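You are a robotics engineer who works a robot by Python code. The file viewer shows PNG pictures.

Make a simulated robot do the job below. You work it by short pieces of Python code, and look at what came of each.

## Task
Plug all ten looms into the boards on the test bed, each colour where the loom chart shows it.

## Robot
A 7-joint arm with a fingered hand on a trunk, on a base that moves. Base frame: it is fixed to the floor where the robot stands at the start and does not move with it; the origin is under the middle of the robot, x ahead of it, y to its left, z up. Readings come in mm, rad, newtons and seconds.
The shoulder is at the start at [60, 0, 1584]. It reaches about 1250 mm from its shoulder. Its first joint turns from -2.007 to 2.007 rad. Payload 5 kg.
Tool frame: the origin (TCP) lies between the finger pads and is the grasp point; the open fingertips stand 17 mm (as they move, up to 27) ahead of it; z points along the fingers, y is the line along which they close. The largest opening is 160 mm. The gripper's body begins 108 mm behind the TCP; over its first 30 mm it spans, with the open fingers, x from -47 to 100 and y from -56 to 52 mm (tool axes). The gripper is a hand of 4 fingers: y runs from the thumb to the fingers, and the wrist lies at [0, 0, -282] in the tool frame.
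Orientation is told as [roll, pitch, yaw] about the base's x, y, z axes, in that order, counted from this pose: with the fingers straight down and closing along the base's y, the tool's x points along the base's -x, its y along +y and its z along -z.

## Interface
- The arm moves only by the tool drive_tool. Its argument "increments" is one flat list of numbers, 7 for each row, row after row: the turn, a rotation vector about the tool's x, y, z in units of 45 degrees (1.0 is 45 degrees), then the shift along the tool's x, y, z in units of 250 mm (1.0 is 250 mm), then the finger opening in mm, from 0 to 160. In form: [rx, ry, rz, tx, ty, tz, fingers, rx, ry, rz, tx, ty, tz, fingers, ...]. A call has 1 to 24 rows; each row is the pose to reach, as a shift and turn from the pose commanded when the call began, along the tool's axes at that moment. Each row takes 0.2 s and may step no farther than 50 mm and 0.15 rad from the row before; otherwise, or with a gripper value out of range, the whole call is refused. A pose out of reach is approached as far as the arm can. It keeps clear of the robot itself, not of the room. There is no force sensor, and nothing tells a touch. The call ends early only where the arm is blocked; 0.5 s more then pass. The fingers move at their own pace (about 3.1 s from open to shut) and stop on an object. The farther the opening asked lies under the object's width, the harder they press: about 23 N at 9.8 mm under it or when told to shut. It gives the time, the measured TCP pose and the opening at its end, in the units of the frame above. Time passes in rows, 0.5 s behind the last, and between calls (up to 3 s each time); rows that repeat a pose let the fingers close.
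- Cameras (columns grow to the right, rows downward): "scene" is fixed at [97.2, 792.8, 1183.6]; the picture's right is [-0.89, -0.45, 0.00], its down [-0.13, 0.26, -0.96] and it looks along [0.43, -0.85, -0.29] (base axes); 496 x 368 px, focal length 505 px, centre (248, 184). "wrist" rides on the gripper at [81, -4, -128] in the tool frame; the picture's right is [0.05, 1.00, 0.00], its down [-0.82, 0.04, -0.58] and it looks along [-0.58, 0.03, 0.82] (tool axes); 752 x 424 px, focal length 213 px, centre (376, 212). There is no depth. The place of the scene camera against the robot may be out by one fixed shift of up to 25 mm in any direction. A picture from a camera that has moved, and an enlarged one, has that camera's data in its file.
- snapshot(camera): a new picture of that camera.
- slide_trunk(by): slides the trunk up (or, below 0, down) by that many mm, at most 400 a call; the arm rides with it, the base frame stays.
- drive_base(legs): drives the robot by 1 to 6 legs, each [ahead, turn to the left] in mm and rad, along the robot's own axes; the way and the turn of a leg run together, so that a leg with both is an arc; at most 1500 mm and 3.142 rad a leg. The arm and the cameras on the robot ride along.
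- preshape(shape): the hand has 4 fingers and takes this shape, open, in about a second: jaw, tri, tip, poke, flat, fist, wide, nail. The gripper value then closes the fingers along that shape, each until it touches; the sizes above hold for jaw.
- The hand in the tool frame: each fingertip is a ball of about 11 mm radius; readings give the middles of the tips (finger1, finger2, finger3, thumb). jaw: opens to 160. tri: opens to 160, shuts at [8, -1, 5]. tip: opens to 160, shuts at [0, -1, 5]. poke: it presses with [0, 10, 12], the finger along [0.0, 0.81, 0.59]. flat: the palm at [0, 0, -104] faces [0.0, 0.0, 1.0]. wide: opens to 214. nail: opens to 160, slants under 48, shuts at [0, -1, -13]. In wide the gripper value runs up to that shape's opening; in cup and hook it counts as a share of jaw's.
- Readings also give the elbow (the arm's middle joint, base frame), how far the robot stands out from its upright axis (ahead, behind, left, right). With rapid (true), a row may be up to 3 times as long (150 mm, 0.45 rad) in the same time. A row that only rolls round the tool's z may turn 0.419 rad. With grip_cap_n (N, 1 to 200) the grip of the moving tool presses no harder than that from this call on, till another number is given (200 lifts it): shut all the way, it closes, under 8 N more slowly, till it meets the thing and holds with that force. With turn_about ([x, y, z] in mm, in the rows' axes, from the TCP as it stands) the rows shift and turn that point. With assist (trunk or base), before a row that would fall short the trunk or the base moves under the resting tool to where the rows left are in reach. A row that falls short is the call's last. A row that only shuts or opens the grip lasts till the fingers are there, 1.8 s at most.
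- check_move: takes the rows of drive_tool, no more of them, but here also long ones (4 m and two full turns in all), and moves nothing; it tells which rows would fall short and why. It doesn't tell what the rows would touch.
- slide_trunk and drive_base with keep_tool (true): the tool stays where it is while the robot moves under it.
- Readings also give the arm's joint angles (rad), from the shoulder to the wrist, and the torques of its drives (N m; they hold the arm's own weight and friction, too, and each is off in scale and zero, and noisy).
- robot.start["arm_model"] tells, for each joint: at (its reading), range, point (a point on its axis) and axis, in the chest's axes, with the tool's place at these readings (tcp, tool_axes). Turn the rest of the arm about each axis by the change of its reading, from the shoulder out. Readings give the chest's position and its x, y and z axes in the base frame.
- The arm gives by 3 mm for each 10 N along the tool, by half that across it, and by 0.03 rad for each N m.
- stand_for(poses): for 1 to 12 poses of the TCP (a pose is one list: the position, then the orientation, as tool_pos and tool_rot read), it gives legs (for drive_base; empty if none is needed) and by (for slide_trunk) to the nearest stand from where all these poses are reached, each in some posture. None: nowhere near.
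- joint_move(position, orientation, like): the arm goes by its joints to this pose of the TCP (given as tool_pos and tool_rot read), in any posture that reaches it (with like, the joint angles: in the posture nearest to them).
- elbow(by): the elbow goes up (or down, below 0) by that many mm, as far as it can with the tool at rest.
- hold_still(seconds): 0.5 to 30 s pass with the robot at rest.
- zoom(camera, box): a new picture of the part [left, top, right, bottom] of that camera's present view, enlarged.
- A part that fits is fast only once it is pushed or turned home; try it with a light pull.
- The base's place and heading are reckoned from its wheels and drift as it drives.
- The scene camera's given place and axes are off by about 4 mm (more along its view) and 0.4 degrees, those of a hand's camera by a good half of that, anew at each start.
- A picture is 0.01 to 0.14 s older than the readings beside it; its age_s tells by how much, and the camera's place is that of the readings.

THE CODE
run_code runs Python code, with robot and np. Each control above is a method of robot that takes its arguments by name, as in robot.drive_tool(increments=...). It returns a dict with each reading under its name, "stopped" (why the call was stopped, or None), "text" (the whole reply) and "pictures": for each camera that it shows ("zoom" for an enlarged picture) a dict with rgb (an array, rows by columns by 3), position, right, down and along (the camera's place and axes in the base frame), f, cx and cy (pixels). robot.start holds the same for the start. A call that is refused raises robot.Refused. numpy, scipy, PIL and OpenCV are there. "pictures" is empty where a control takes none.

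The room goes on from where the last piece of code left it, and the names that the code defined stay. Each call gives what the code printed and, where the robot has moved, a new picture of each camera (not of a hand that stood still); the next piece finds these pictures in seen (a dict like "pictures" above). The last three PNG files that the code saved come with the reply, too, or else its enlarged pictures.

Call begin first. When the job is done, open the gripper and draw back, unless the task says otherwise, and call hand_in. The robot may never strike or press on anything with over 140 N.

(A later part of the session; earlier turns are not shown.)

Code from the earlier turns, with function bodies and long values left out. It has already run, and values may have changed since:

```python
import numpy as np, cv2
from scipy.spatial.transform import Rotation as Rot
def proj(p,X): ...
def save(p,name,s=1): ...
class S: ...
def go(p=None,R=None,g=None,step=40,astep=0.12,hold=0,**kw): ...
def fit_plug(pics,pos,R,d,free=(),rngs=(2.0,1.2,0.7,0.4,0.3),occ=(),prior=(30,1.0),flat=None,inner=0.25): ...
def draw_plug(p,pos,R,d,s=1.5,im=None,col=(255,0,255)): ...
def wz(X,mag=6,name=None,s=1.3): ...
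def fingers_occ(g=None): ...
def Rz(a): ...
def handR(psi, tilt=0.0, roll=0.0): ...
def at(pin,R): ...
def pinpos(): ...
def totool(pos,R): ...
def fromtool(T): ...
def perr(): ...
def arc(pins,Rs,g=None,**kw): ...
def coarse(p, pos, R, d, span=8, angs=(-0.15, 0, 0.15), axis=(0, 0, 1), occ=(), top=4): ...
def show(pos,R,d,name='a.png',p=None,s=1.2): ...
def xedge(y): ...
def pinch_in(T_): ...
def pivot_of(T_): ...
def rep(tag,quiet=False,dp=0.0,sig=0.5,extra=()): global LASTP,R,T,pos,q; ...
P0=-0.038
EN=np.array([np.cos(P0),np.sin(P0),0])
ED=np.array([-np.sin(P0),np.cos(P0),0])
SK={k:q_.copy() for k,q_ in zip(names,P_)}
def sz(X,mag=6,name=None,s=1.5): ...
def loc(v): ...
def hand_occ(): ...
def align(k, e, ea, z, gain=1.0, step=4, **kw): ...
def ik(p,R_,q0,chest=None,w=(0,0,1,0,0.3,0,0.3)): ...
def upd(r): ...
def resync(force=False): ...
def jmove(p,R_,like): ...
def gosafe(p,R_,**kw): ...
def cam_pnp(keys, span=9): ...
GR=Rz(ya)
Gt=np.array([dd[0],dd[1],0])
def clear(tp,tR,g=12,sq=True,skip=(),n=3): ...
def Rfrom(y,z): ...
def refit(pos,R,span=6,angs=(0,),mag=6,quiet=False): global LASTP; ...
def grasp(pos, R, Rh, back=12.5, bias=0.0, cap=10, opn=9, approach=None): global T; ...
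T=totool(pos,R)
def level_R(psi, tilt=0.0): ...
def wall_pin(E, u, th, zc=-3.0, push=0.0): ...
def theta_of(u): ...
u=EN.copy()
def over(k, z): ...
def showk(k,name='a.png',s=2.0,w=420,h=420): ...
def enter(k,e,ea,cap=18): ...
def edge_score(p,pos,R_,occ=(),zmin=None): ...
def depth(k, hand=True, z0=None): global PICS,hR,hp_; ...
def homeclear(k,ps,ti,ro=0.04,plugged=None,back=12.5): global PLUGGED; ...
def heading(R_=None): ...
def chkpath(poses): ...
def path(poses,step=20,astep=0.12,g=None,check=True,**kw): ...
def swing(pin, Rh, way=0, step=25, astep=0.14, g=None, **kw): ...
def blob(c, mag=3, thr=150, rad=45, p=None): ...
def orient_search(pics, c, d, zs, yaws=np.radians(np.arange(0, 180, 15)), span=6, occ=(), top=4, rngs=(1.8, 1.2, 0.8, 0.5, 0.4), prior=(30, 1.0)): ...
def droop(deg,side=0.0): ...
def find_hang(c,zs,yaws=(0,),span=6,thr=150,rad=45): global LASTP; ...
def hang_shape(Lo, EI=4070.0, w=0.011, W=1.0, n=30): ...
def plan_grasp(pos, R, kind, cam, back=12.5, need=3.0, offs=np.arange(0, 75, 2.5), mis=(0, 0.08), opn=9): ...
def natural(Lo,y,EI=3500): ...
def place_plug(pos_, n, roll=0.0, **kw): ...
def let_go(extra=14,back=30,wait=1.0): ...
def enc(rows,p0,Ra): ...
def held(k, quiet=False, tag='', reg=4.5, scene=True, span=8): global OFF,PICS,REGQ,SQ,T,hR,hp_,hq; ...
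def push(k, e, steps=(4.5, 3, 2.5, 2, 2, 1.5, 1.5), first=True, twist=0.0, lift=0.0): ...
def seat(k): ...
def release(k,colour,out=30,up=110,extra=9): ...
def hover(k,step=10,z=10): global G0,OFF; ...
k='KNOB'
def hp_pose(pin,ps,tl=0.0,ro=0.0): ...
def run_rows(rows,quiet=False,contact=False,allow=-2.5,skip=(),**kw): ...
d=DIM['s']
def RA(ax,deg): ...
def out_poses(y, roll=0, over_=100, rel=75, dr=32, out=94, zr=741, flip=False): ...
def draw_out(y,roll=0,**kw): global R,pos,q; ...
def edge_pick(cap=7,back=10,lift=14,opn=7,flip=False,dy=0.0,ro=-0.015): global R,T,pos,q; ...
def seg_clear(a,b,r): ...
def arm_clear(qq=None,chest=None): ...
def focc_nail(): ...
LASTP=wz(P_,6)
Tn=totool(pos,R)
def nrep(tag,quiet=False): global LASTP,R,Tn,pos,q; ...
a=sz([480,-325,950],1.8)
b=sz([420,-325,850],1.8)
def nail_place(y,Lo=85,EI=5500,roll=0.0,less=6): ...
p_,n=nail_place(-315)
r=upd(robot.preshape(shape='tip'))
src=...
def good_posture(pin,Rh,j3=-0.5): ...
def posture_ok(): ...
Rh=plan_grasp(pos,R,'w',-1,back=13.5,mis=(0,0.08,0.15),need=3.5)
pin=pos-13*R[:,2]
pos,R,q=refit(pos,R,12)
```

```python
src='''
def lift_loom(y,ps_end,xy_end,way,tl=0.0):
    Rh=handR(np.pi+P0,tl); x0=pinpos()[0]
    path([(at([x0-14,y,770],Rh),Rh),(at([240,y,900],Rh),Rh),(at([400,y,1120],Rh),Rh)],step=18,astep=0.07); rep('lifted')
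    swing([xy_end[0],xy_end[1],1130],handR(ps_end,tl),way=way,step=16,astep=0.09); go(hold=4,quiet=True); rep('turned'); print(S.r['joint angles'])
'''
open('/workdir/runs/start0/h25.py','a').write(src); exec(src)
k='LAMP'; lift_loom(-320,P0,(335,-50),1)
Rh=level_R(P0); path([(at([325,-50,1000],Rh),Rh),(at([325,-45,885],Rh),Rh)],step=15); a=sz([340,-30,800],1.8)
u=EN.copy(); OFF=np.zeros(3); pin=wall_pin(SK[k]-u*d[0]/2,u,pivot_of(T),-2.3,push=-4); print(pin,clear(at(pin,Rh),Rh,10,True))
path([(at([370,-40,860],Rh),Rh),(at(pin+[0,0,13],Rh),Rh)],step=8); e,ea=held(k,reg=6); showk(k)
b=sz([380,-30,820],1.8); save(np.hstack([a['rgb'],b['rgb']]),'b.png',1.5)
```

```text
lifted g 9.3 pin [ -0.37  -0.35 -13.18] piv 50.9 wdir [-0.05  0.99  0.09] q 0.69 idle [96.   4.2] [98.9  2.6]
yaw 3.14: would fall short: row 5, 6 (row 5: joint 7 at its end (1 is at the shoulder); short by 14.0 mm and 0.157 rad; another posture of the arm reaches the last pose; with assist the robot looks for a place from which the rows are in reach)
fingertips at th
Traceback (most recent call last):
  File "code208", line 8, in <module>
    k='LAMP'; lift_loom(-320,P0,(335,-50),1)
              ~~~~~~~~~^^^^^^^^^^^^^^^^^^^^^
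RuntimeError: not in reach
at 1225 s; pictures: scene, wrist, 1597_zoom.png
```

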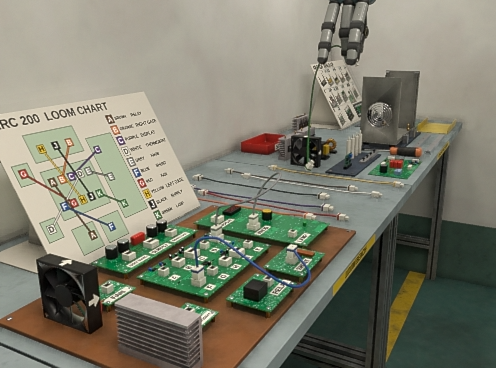

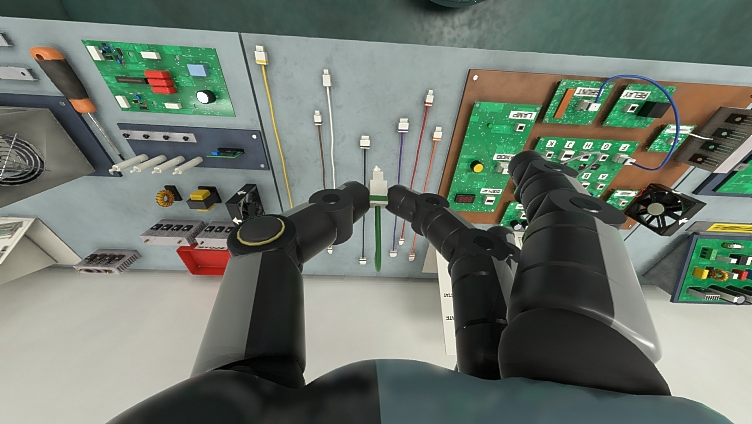

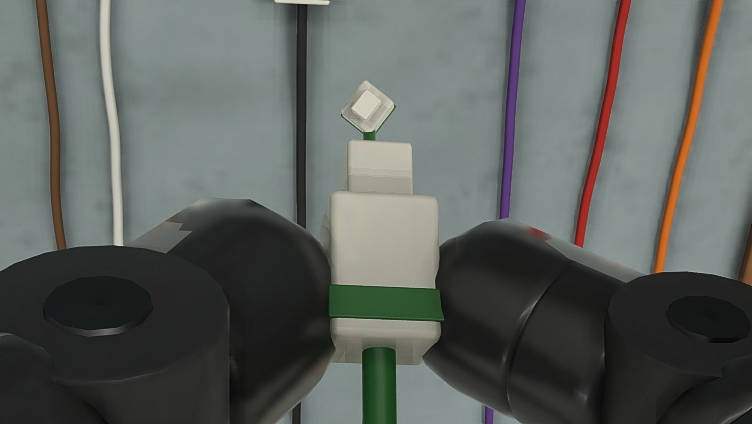

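```python
print(S.r['joint angles']); a=sz([495,-320,840],6); b=wz([495,-320,840],6)
swing([335,-50,1130],handR(P0),way=-1,step=16,astep=0.09); go(hold=4,quiet=True); rep('turned'); print(S.r['joint angles'])
c=sz([250,-50,860],5); save(np.hstack([a['rgb'],c['rgb']]),'a.png',1.5); save(b,'b.png')
```

```text
[1.105, 0.763, 0.761, 1.948, -0.775, 0.756, -1.438]
turned g 9.5 pin [ -0.47  -0.48 -13.21] piv 50.3 wdir [-0.05  0.99  0.11] q 0.93 idle [94.6  3.6] [98.9  2.6]
[0.073, 0.41, -0.01, 2.327, 0.012, 0.414, 1.484]
at 1237 s; pictures: scene, wrist, a.png, b.png
```

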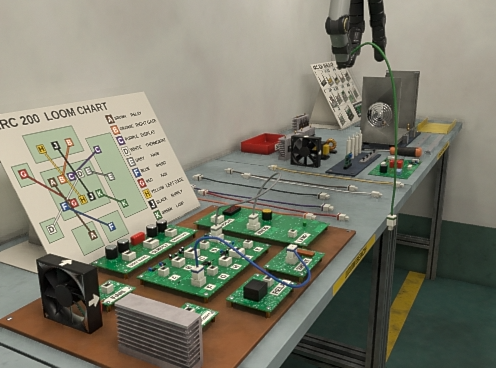

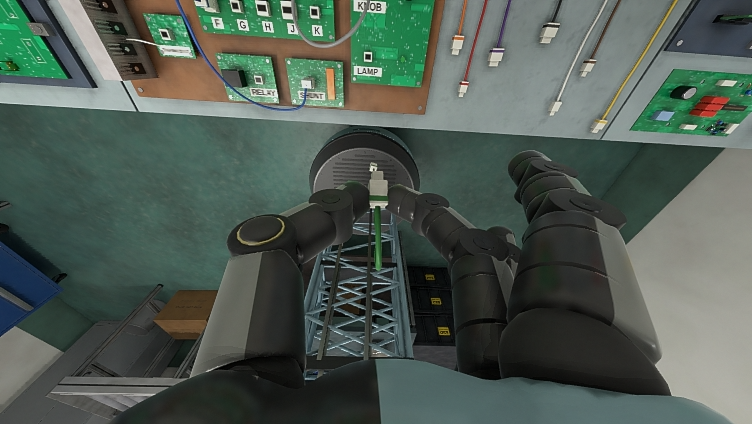

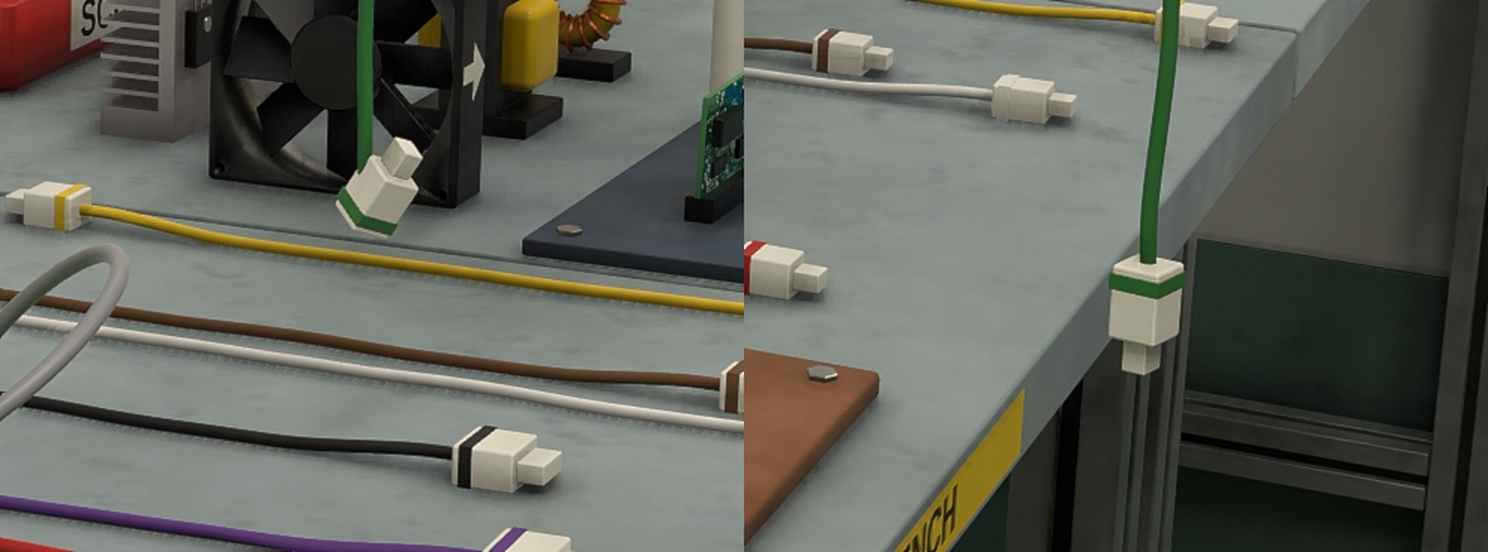

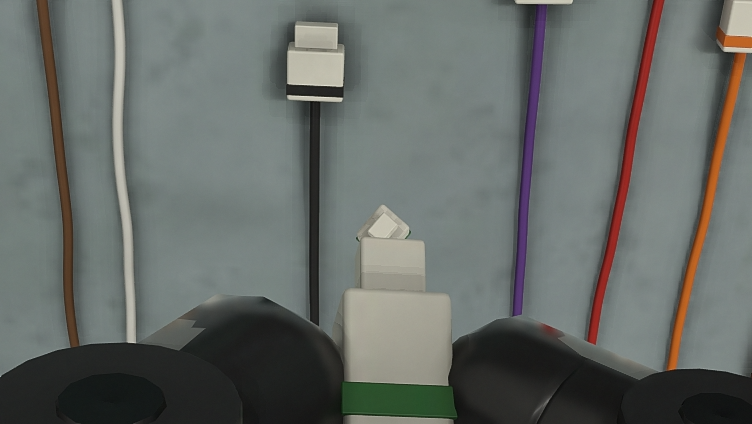

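```python
k='LAMP'; Rh=level_R(P0); path([(at([325,-50,1000],Rh),Rh),(at([325,-45,885],Rh),Rh)],step=15); a=sz([340,-30,800],1.8)
u=EN.copy(); OFF=np.zeros(3); pin=wall_pin(SK[k]-u*d[0]/2,u,pivot_of(T),-2.3,push=-4); print(pin,clear(at(pin,Rh),Rh,10,True))
path([(at([370,-40,860],Rh),Rh),(at(pin+[0,0,13],Rh),Rh)],step=8); e,ea=held(k,reg=6); showk(k); print(S.r['joint angles'])
b=sz([380,-30,820],1.8); save(np.hstack([a['rgb'],b['rgb']]),'b.png',1.5)
```

```text
[396.91 -35.05 823.05] [(6.8, 'thnail', 'lampb'), (13.1, 'th', 'LAMP'), (19.3, 'thnail', 'bed')]
 tip [-10.46  -1.15   9.29] ang [ -1.7 -39.6   0.4] q 0.79 reg 30 27 dq 1.11 pin [ -0.4   -0.44 -13.28] piv 50 OFF [-2.22  0.78 -0.56] g 9.5
[-0.131, 1.084, -0.12, 2.033, 0.044, 0.037, 1.559]
at 1247 s; pictures: scene, wrist, a.png, b.png
```

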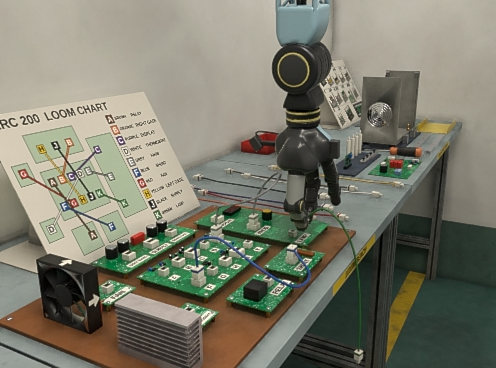

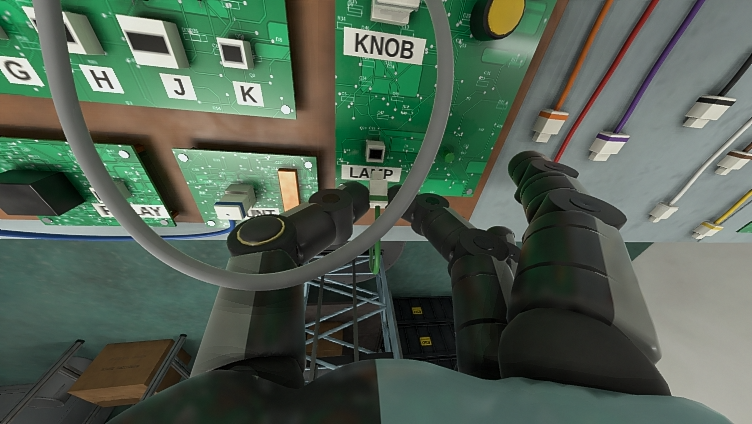

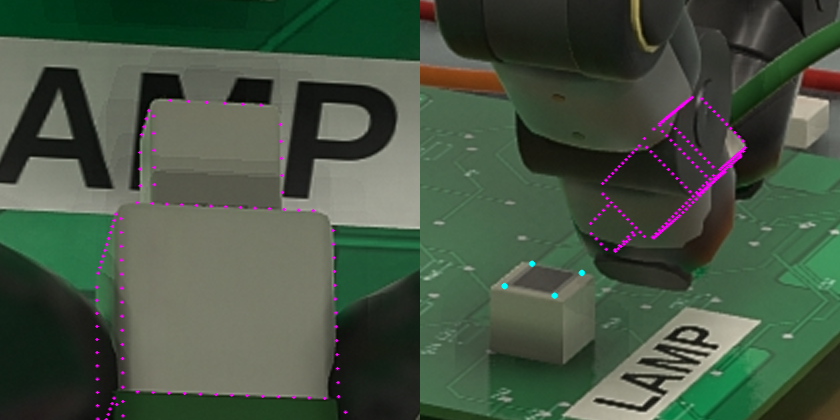

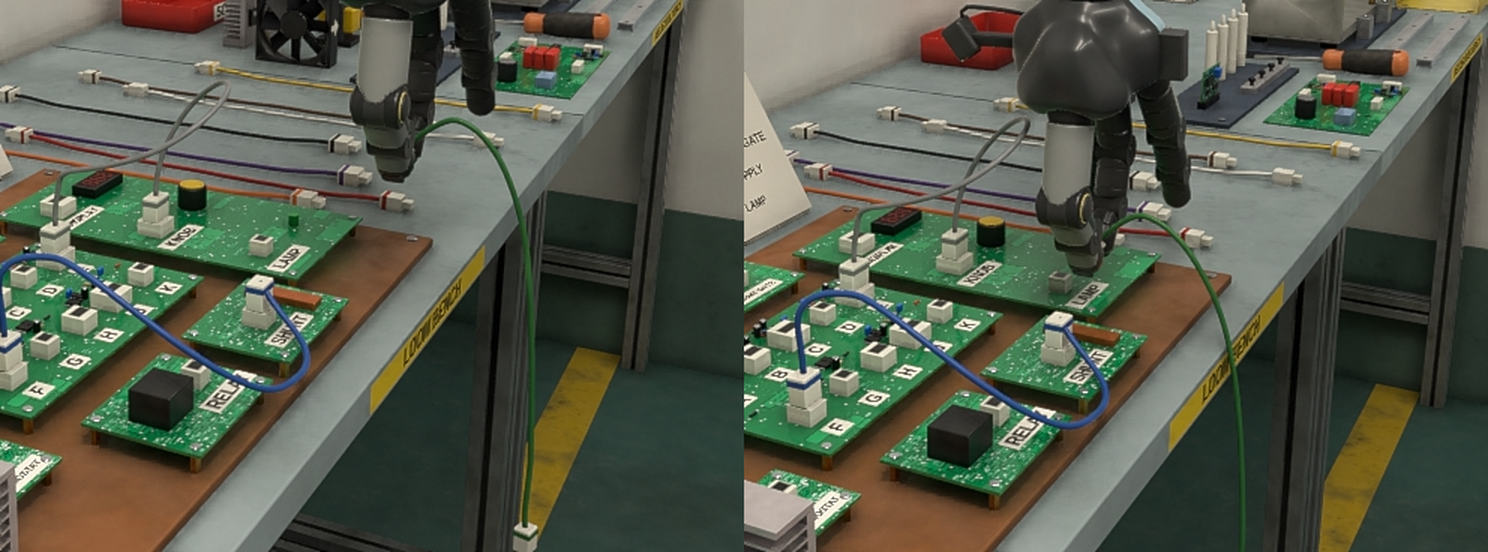

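```python
src='''
def sock_pivot(k,psi,target=86,thmax=70,cap=7,zc=-2.6):
    u=np.array([np.cos(psi),np.sin(psi),0]); E=SK[k]-u*d[0]/2+OFF; Rh=level_R(psi); g0=S.g
    go(at(wall_pin(E,u,min(pivot_of(T),1.3),zc,push=-2.5),Rh),Rh,step=4,astep=0.05,quiet=True,grip_cap_n=cap); base=perr()[0]
    for it in range(8):
        pv=pivot_of(T); goal=min(np.radians(target+4),pv+np.radians(13))
        if pv>np.radians(target+2): break
        pins=[];Rs=[]
        for x in np.linspace(pv,goal,4)[1:]:
            th=min(x,np.radians(thmax)); pins.append(wall_pin(E,u,th,zc,push=1.0)); Rs.append(level_R(psi,x-th))
        arc(pins,Rs,quiet=True,contact=True); rep('pivot',dp=goal-pv-0.03,sig=1.0); print('    give',perr()[0]-base,'th %.0f'%np.degrees(theta_of(u)))
        if S.g<g0-1.2 or q<0.5 or pivot_of(T)<pv+0.03: print('stop'); break
    go(S.cp-u*4+[0,0,1],step=2,quiet=True,contact=True); go(S.cp+[0,0,10],step=4,quiet=True,grip_cap_n=11); rep('free',dp=-0.06,sig=1.5)
'''
open('/workdir/runs/start0/h26.py','w').write(src); exec(src)
Q_,t_,s_=cam_pnp(('K','J','H','LAMP','G')); X=Q_@pinpos()+t_; OFF=pinpos()-X; print('OFF',OFF)
sock_pivot(k,P0,target=82); show(pos,R,d)
```

```text
K [-2.2   0.43] 0.81
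   J [-2.26  0.01] 0.73
   H [-2.24 -0.43] 0.71
   LAMP [-2.01  0.81] 0.81
   G [-2.22 -0.69] 0.8
OFF [-2.26  0.82 -0.82]
pivot g 9.3 pin [ -0.51   0.07 -12.91] piv 62.9 wdir [-0.05  1.    0.07] q 0.94 idle [94.6  3.6] [98.9  2.6]
    give [-0.81  0.81 -2.14] th 63
pivot g 9.1 pin [ -0.23   0.16 -12.18] piv 76.8 wdir [-0.03  1.    0.07] q 0.85 idle [94.6  3.6] [98.9  2.6]
    give [ 0.62  0.72 -1.29] th 71
pivot g 8.4 pin [  0.44   2.05 -10.93] piv 84.0 wdir [0.01 1.   0.04] q 0.91 idle [94.6  3.6] [98.9  2.6]
    give [ 0.16  0.52 -1.44] th 68
free g 8.5 pin [  0.72   2.53 -10.75] piv 74.4 wdir [0.01 1.   0.07] q 0.79 idle [94.6  3.6] [98.9  2.6]
at 1259 s; pictures: scene, wrist, a.png
```

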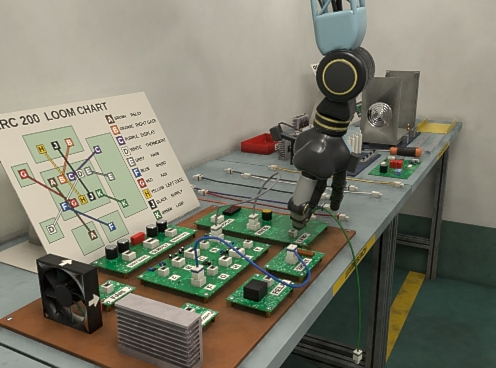

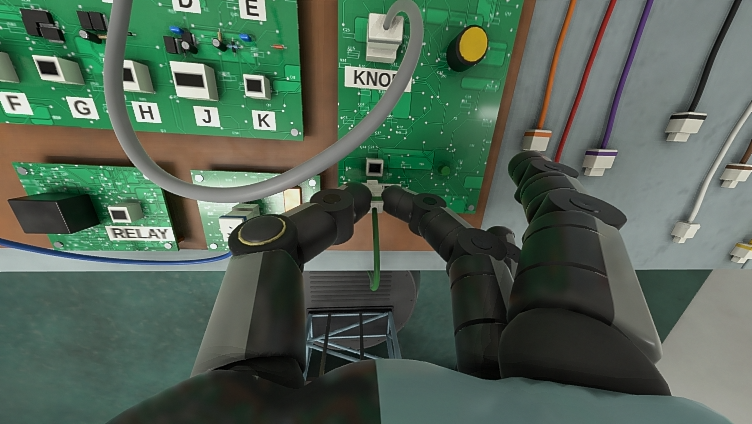

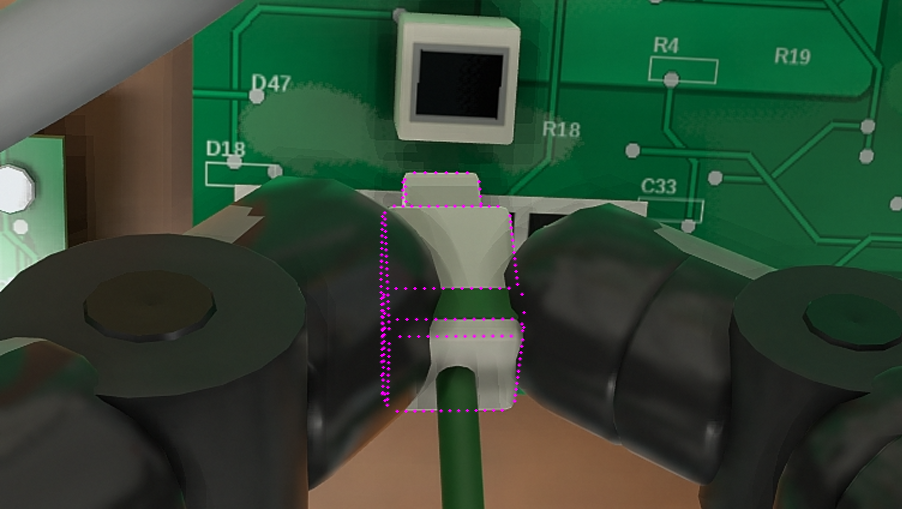

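```python
print(S.r['fingertips'],S.g)
off0=OFF.copy(); p,Rh=over(k,7); go(p+off0,Rh,step=6,astep=0.08,quiet=True); G0=perr()[0]
e,ea=held(k); assert hq>0.5; align(k,e,ea,2.0); e,ea=held(k,span=4)
if np.abs(e[:2]).max()>1.0: align(k,e*[0.7,0.7,1],ea*0.5,1.5); e,ea=held(k,span=4)
showk(k); assert np.abs(e[:2]).max()<1.2 and S.g>7.5
z=push(k,e,steps=(4.5,2)); print(S.r['fingertips'])
```

```text
[[30.6, 94.6, 3.6], [0.3, 12.7, 4.9], [-30.2, 98.9, 2.6], [0.1, -16.5, 2.8]] 8.5
weak depth 1.05 at 4.3
 tip [ 1.14 -0.58  7.  ] ang [-0. -0.  0.] q 0.41 reg 16 20 dq 1.05 pin [  0.72   2.53 -10.75] piv 74 OFF [-3.37  1.44 -0.82] g 8.6
Traceback (most recent call last):
  File "code212", line 3, in <module>
    e,ea=held(k); assert hq>0.5; align(k,e,ea,2.0); e,ea=held(k,span=4)
                         ^^^^^^
AssertionError
at 1267 s; pictures: scene, wrist, 1635_zoom.png, 1636_zoom.png
```

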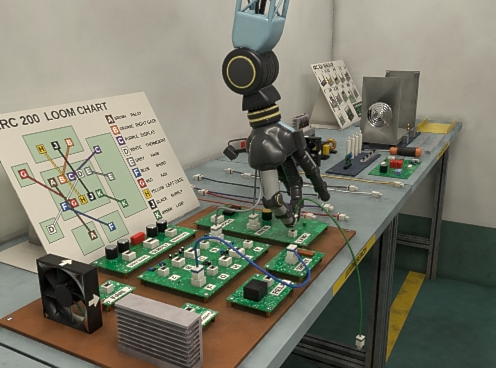

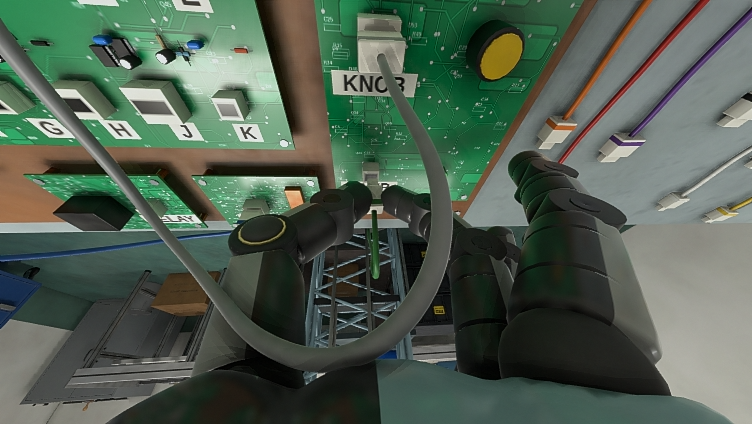

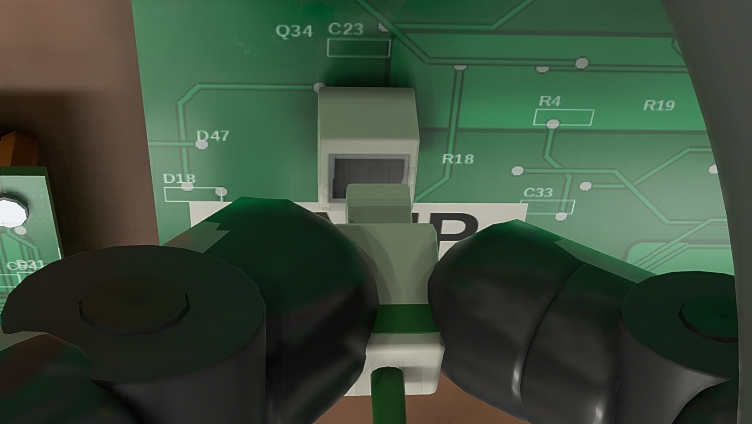

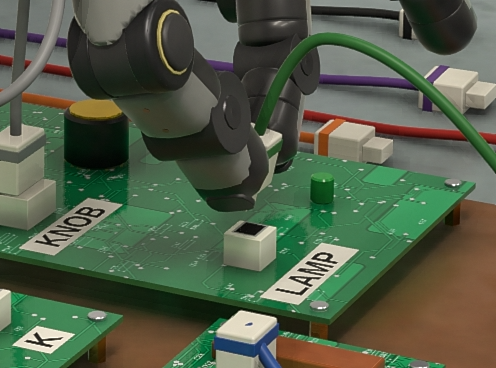

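```python
src='''
def hand_occ():
    f=np.array(S.r['fingertips']); out=[]; W=lambda v:S.cp+S.cR@np.array(v,float)
    out+=[(W(f[1]),W(f[1]+[0,18,-17]),11.0),(W(f[1]+[0,18,-17]),W([0,f[1][1]+33,-50]),13),(W(f[3]+[0,0,0.5]),W(f[3]+[0,-12.5,-22]),13.0),(W(f[3]+[0,-12.5,-22]),W([0,f[3][1]-36,-51]),15.5)]
    for i,sx in ((0,30),(2,-30)): out.append((W(f[i]),W([sx,38,-104]),13))
    return out+[(W([0,-57,-51]),W([0,-37,-104]),16),(W([0,51,-50]),W([0,35,-104]),13)]
def rep_wide(pivs):
    global T,pos,R,q,LASTP
    pi0=pinch_in(T); P0_,R0_=fromtool(T); LASTP=wz(P0_,6); occ=fingers_occ(); res=[]; pp=pinpos()
    for pv in pivs:
        Q=Rot.from_rotvec(-S.cR[:,1]*(np.radians(pv)-pivot_of(T))).as_matrix()
        st=coarse(LASTP,pp+Q@(P0_-pp),Q@R0_,d,3,(0,),occ=occ)[0]
        res.append(fit_plug([LASTP],st[1],st[2],d,occ=occ,rngs=(1.2,0.8,0.5,0.3,0.3),prior=(2,0.3)))
    res.sort(key=lambda r:-r[3])
    for r in res[:3]: t=totool(r[0],r[1]); print('  pin',pinch_in(t),'piv %.1f'%np.degrees(pivot_of(t)),'wdir',t[1][:,1],'q %.2f'%r[3])
    pos,R,d_,q=res[0]; T=totool(pos,R)
'''
open('/workdir/runs/start0/h26.py','a').write(src); exec(src)
rep_wide(range(44,76,6)); show(pos,R,d); print(S.g,S.r['fingertips'])
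```

```text
pin [  3.25   2.3  -10.47] piv 59.0 wdir [0.02 1.   0.08] q 0.83
  pin [  3.2    2.3  -10.45] piv 59.0 wdir [0.02 1.   0.08] q 0.83
  pin [  3.29   2.28 -10.49] piv 59.0 wdir [0.02 1.   0.08] q 0.83
8.6 [[30.6, 94.6, 3.6], [0.3, 12.7, 4.9], [-30.2, 98.9, 2.6], [0.1, -16.5, 2.8]]
at 1270 s; pictures: a.png
```

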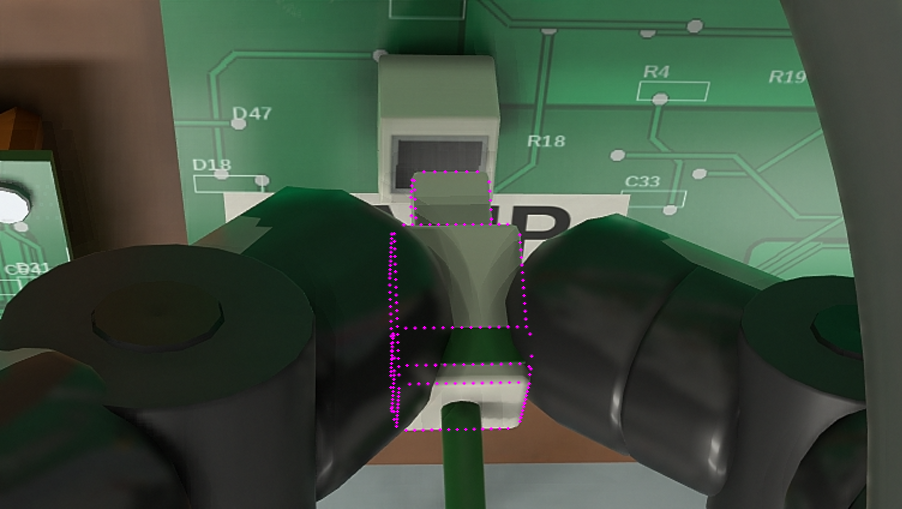

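```python
p,Rh=over(k,5); print(clear(over(k,-8)[0],Rh,9,True,skip=(k,))); go(p+OFF,Rh,step=4,astep=0.08,quiet=True); G0=perr()[0]
rep_wide((pivot_of(T)*57.3,pivot_of(T)*57.3-7,pivot_of(T)*57.3-14)); e,ea=held(k); showk(k)
```

```text
[(1.5, 'idle+30', 'lampb'), (14.0, 'idle+30', 'bed'), (22.0, 'idle+30', 'bench')]
  pin [ 4.9   2.27 -9.85] piv 52.1 wdir [0.02 1.   0.07] q 0.78
  pin [ 4.94  2.26 -9.87] piv 52.1 wdir [0.02 1.   0.07] q 0.78
  pin [ 5.32  2.37 -8.88] piv 44.9 wdir [0.03 1.   0.07] q 0.53
 tip [0.03 0.16 4.15] ang [-0.6 -8.8 -0. ] q 0.81 reg 15 26 dq 1.54 pin [ 5.21  2.24 -9.64] piv 50 OFF [-2.59  1.11  0.27] g 8.6
at 1278 s; pictures: scene, wrist, a.png
```

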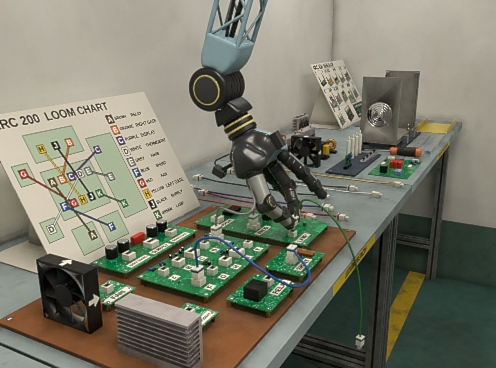

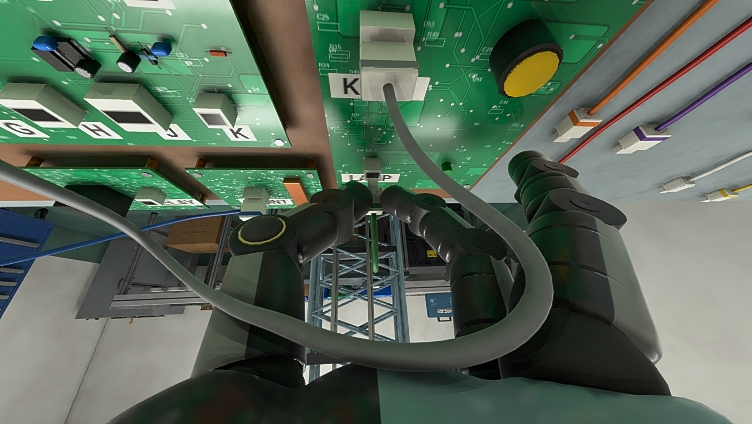

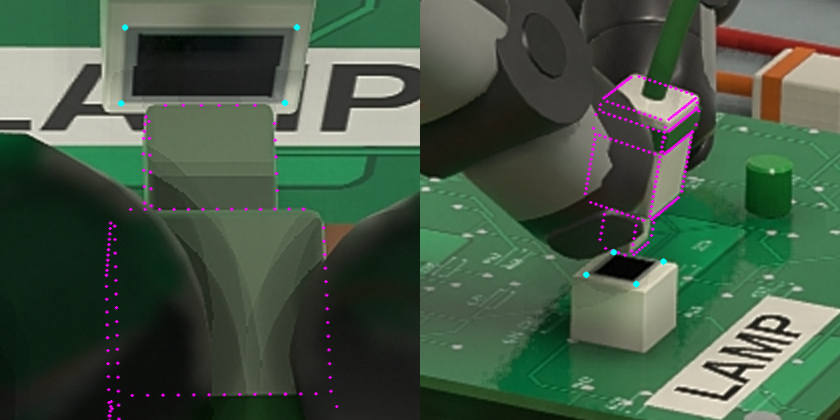

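```python
p0=S.cp.copy(); rows=[(p0+loc([dx,0,-dz]),S.cR,0) for dx,dz in ((0,2.5),(0,5),(0.6,6.5),(1.4,8),(2.2,9.5),(2.4,11))]
run_rows(rows,quiet=True,contact=True); print(depth(k),perr()[0]-G0,S.g)
rep_wide((50,58)); a=sz(SK[k]+[0,0,6],6); save(np.hstack([draw_plug(LASTP,pos,R,d,1)[:368],a['rgb']]),'a.png',1.3)
```

```text
(np.float64(-3.75), np.float64(1.32)) [0.45 1.45 2.01] 9.0
  pin [ 5.77  1.75 -8.93] piv 56.3 wdir [0.02 1.   0.06] q 0.61
  pin [ 1.62  2.3  -6.89] piv 47.7 wdir [0.05 1.   0.03] q 0.37
at 1283 s; pictures: scene, wrist, a.png
```

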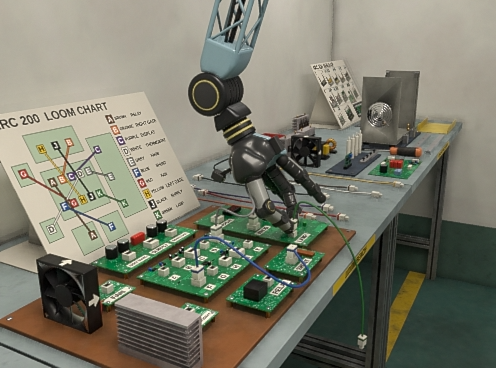

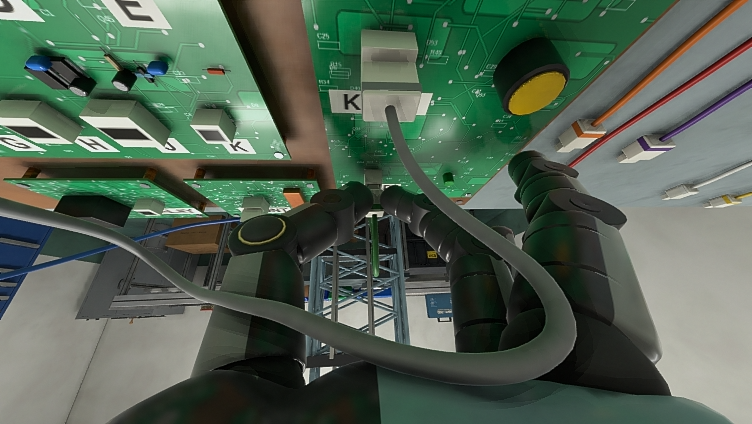

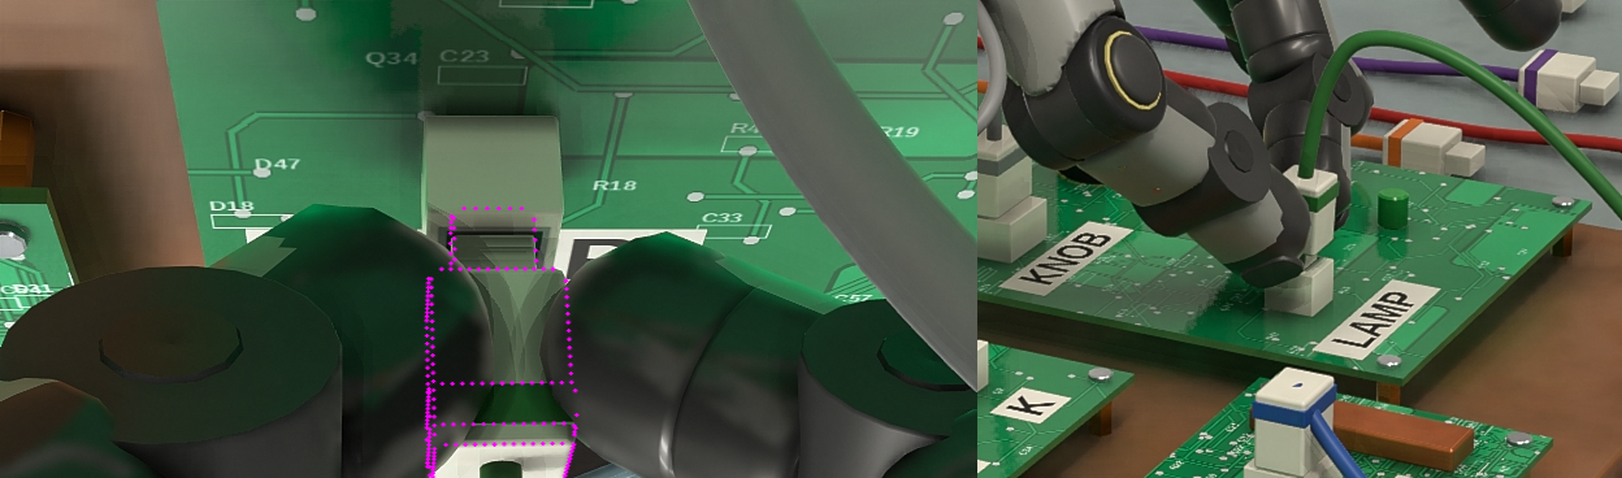

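```python
go(S.cp-[0,0,1.5],step=1.5,quiet=True,contact=True,grip_cap_n=14); print(depth(k),perr()[0]-G0,S.g)
for i in range(3):
    go(S.cp-[0,0,1.8],step=1.5,quiet=True,contact=True,allow=-4); z,c=depth(k); print(z,c,perr()[0]-G0,S.g)
    if z<-7.6 or S.g<6: break
showk(k,s=2.5,w=600,h=600); print(clear(S.pos,S.R,9,True,skip=(k,)))
```

```text
(np.float64(-4.25), np.float64(1.38)) [0.36 1.35 2.11] 8.7
-4.75 1.5 [-0.44  1.46  4.11] 8.7
-8.25 1.79 [0.87 0.74 1.41] 8.6
[(-1.2, 'idle+30', 'lampb'), (11.3, 'idle+30', 'bed'), (19.3, 'idle+30', 'bench')]
at 1285 s; pictures: scene, wrist, a.png
```

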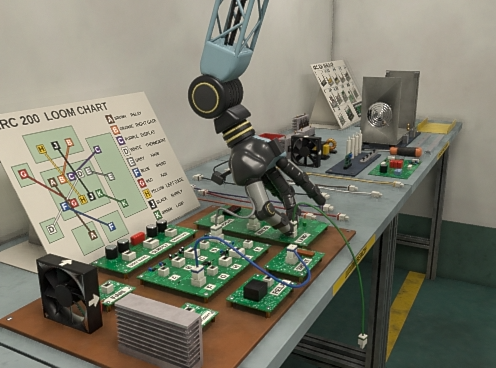

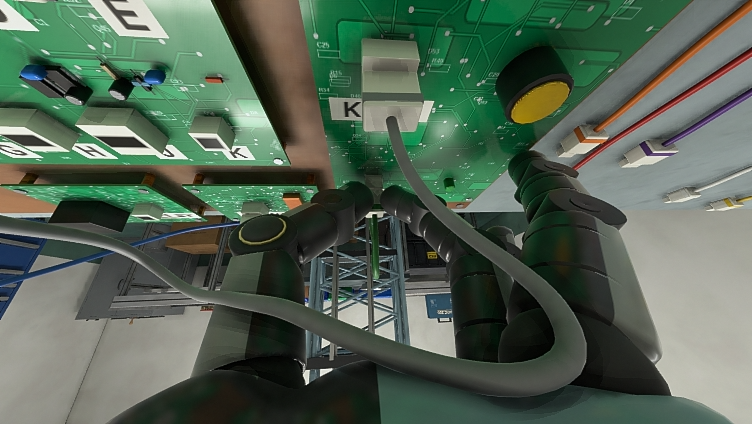

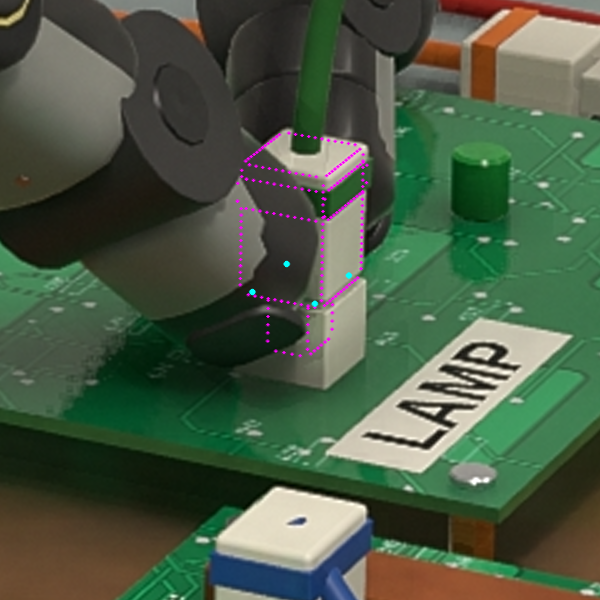

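```python
go(S.cp+[0,0,4],step=1.5,quiet=True,contact=True); print('pull',depth(k),perr()[0]-G0,S.g)
release(k,'green',out=10,up=170); print(depth('E',False),depth('KNOB',False)); sz([420,0,850],1.9,'a.png',2)
```

```text
pull (np.float64(-9.0), np.float64(1.92)) [-0.85 -0.54 -1.49] 8.1
home? LAMP (np.float64(-8.5), np.float64(1.9))
(np.float64(-9.0), np.float64(1.47)) (np.float64(-8.25), np.float64(1.35))
at 1293 s; pictures: scene, wrist, a.png
```

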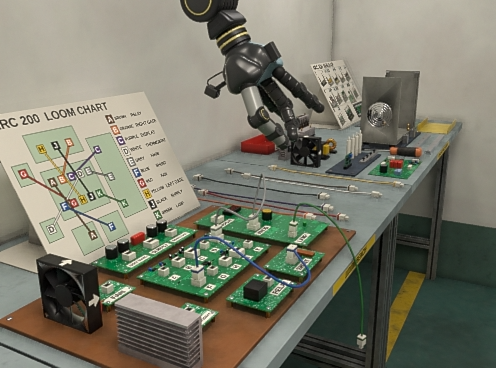

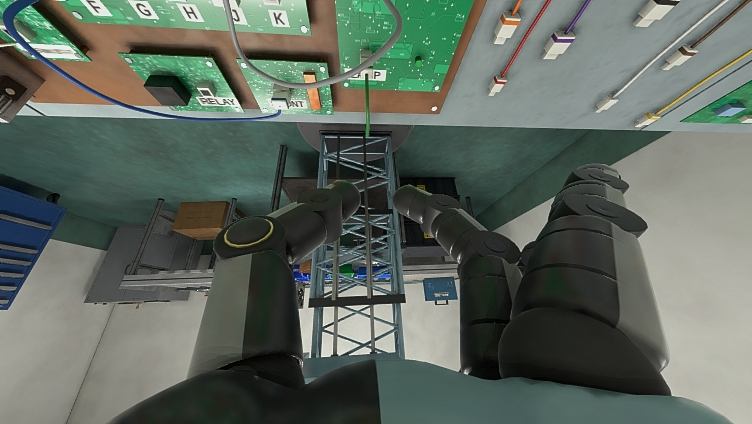

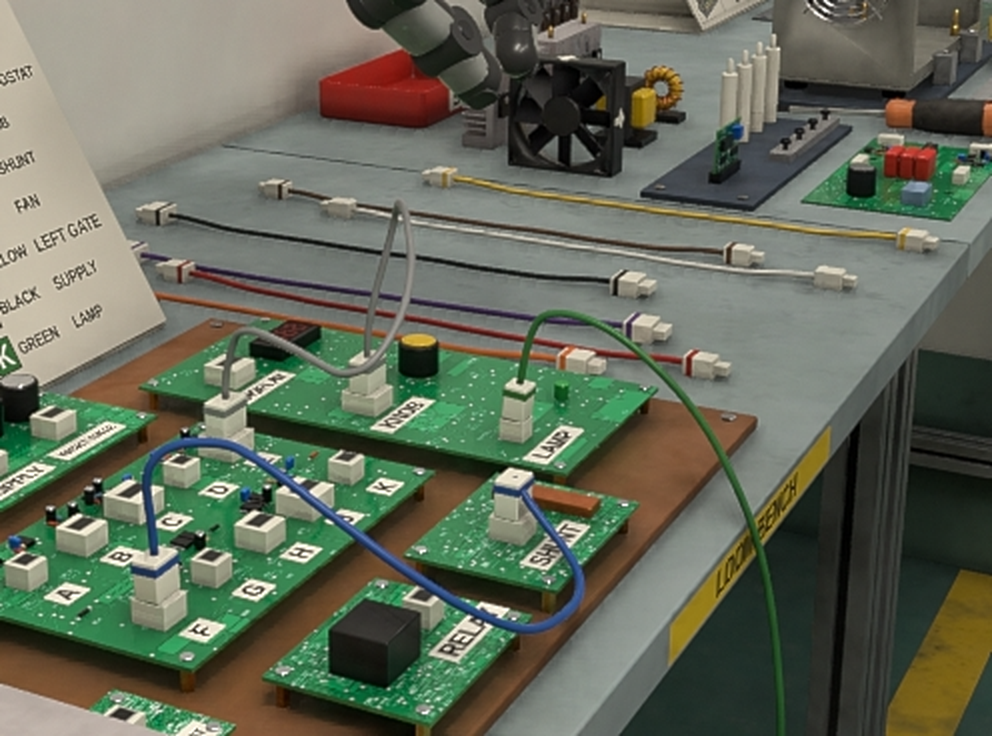

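```python
swing([430,0,1060],handR(np.pi+P0),g=40); print(S.r['joint angles'])
a=sz([480,20,900],3); b=wz([480,20,900],1.8); 
def mark(p,pts,s=1.0,col=(255,0,255)):
    im=cv2.resize(np.ascontiguousarray(p['rgb']),None,fx=s,fy=s,interpolation=cv2.INTER_CUBIC)
    for X in pts:
        u_,v_=proj(p,X)*s; cv2.circle(im,(int(u_),int(v_)),2,col,-1)
    return im
save(a,'a.png',1.5); save(b,'b.png',1.3)
```

```text
[0.55, 0.791, 0.707, 2.103, -0.935, 0.602, -0.728]
at 1299 s; pictures: scene, wrist, a.png, b.png
```

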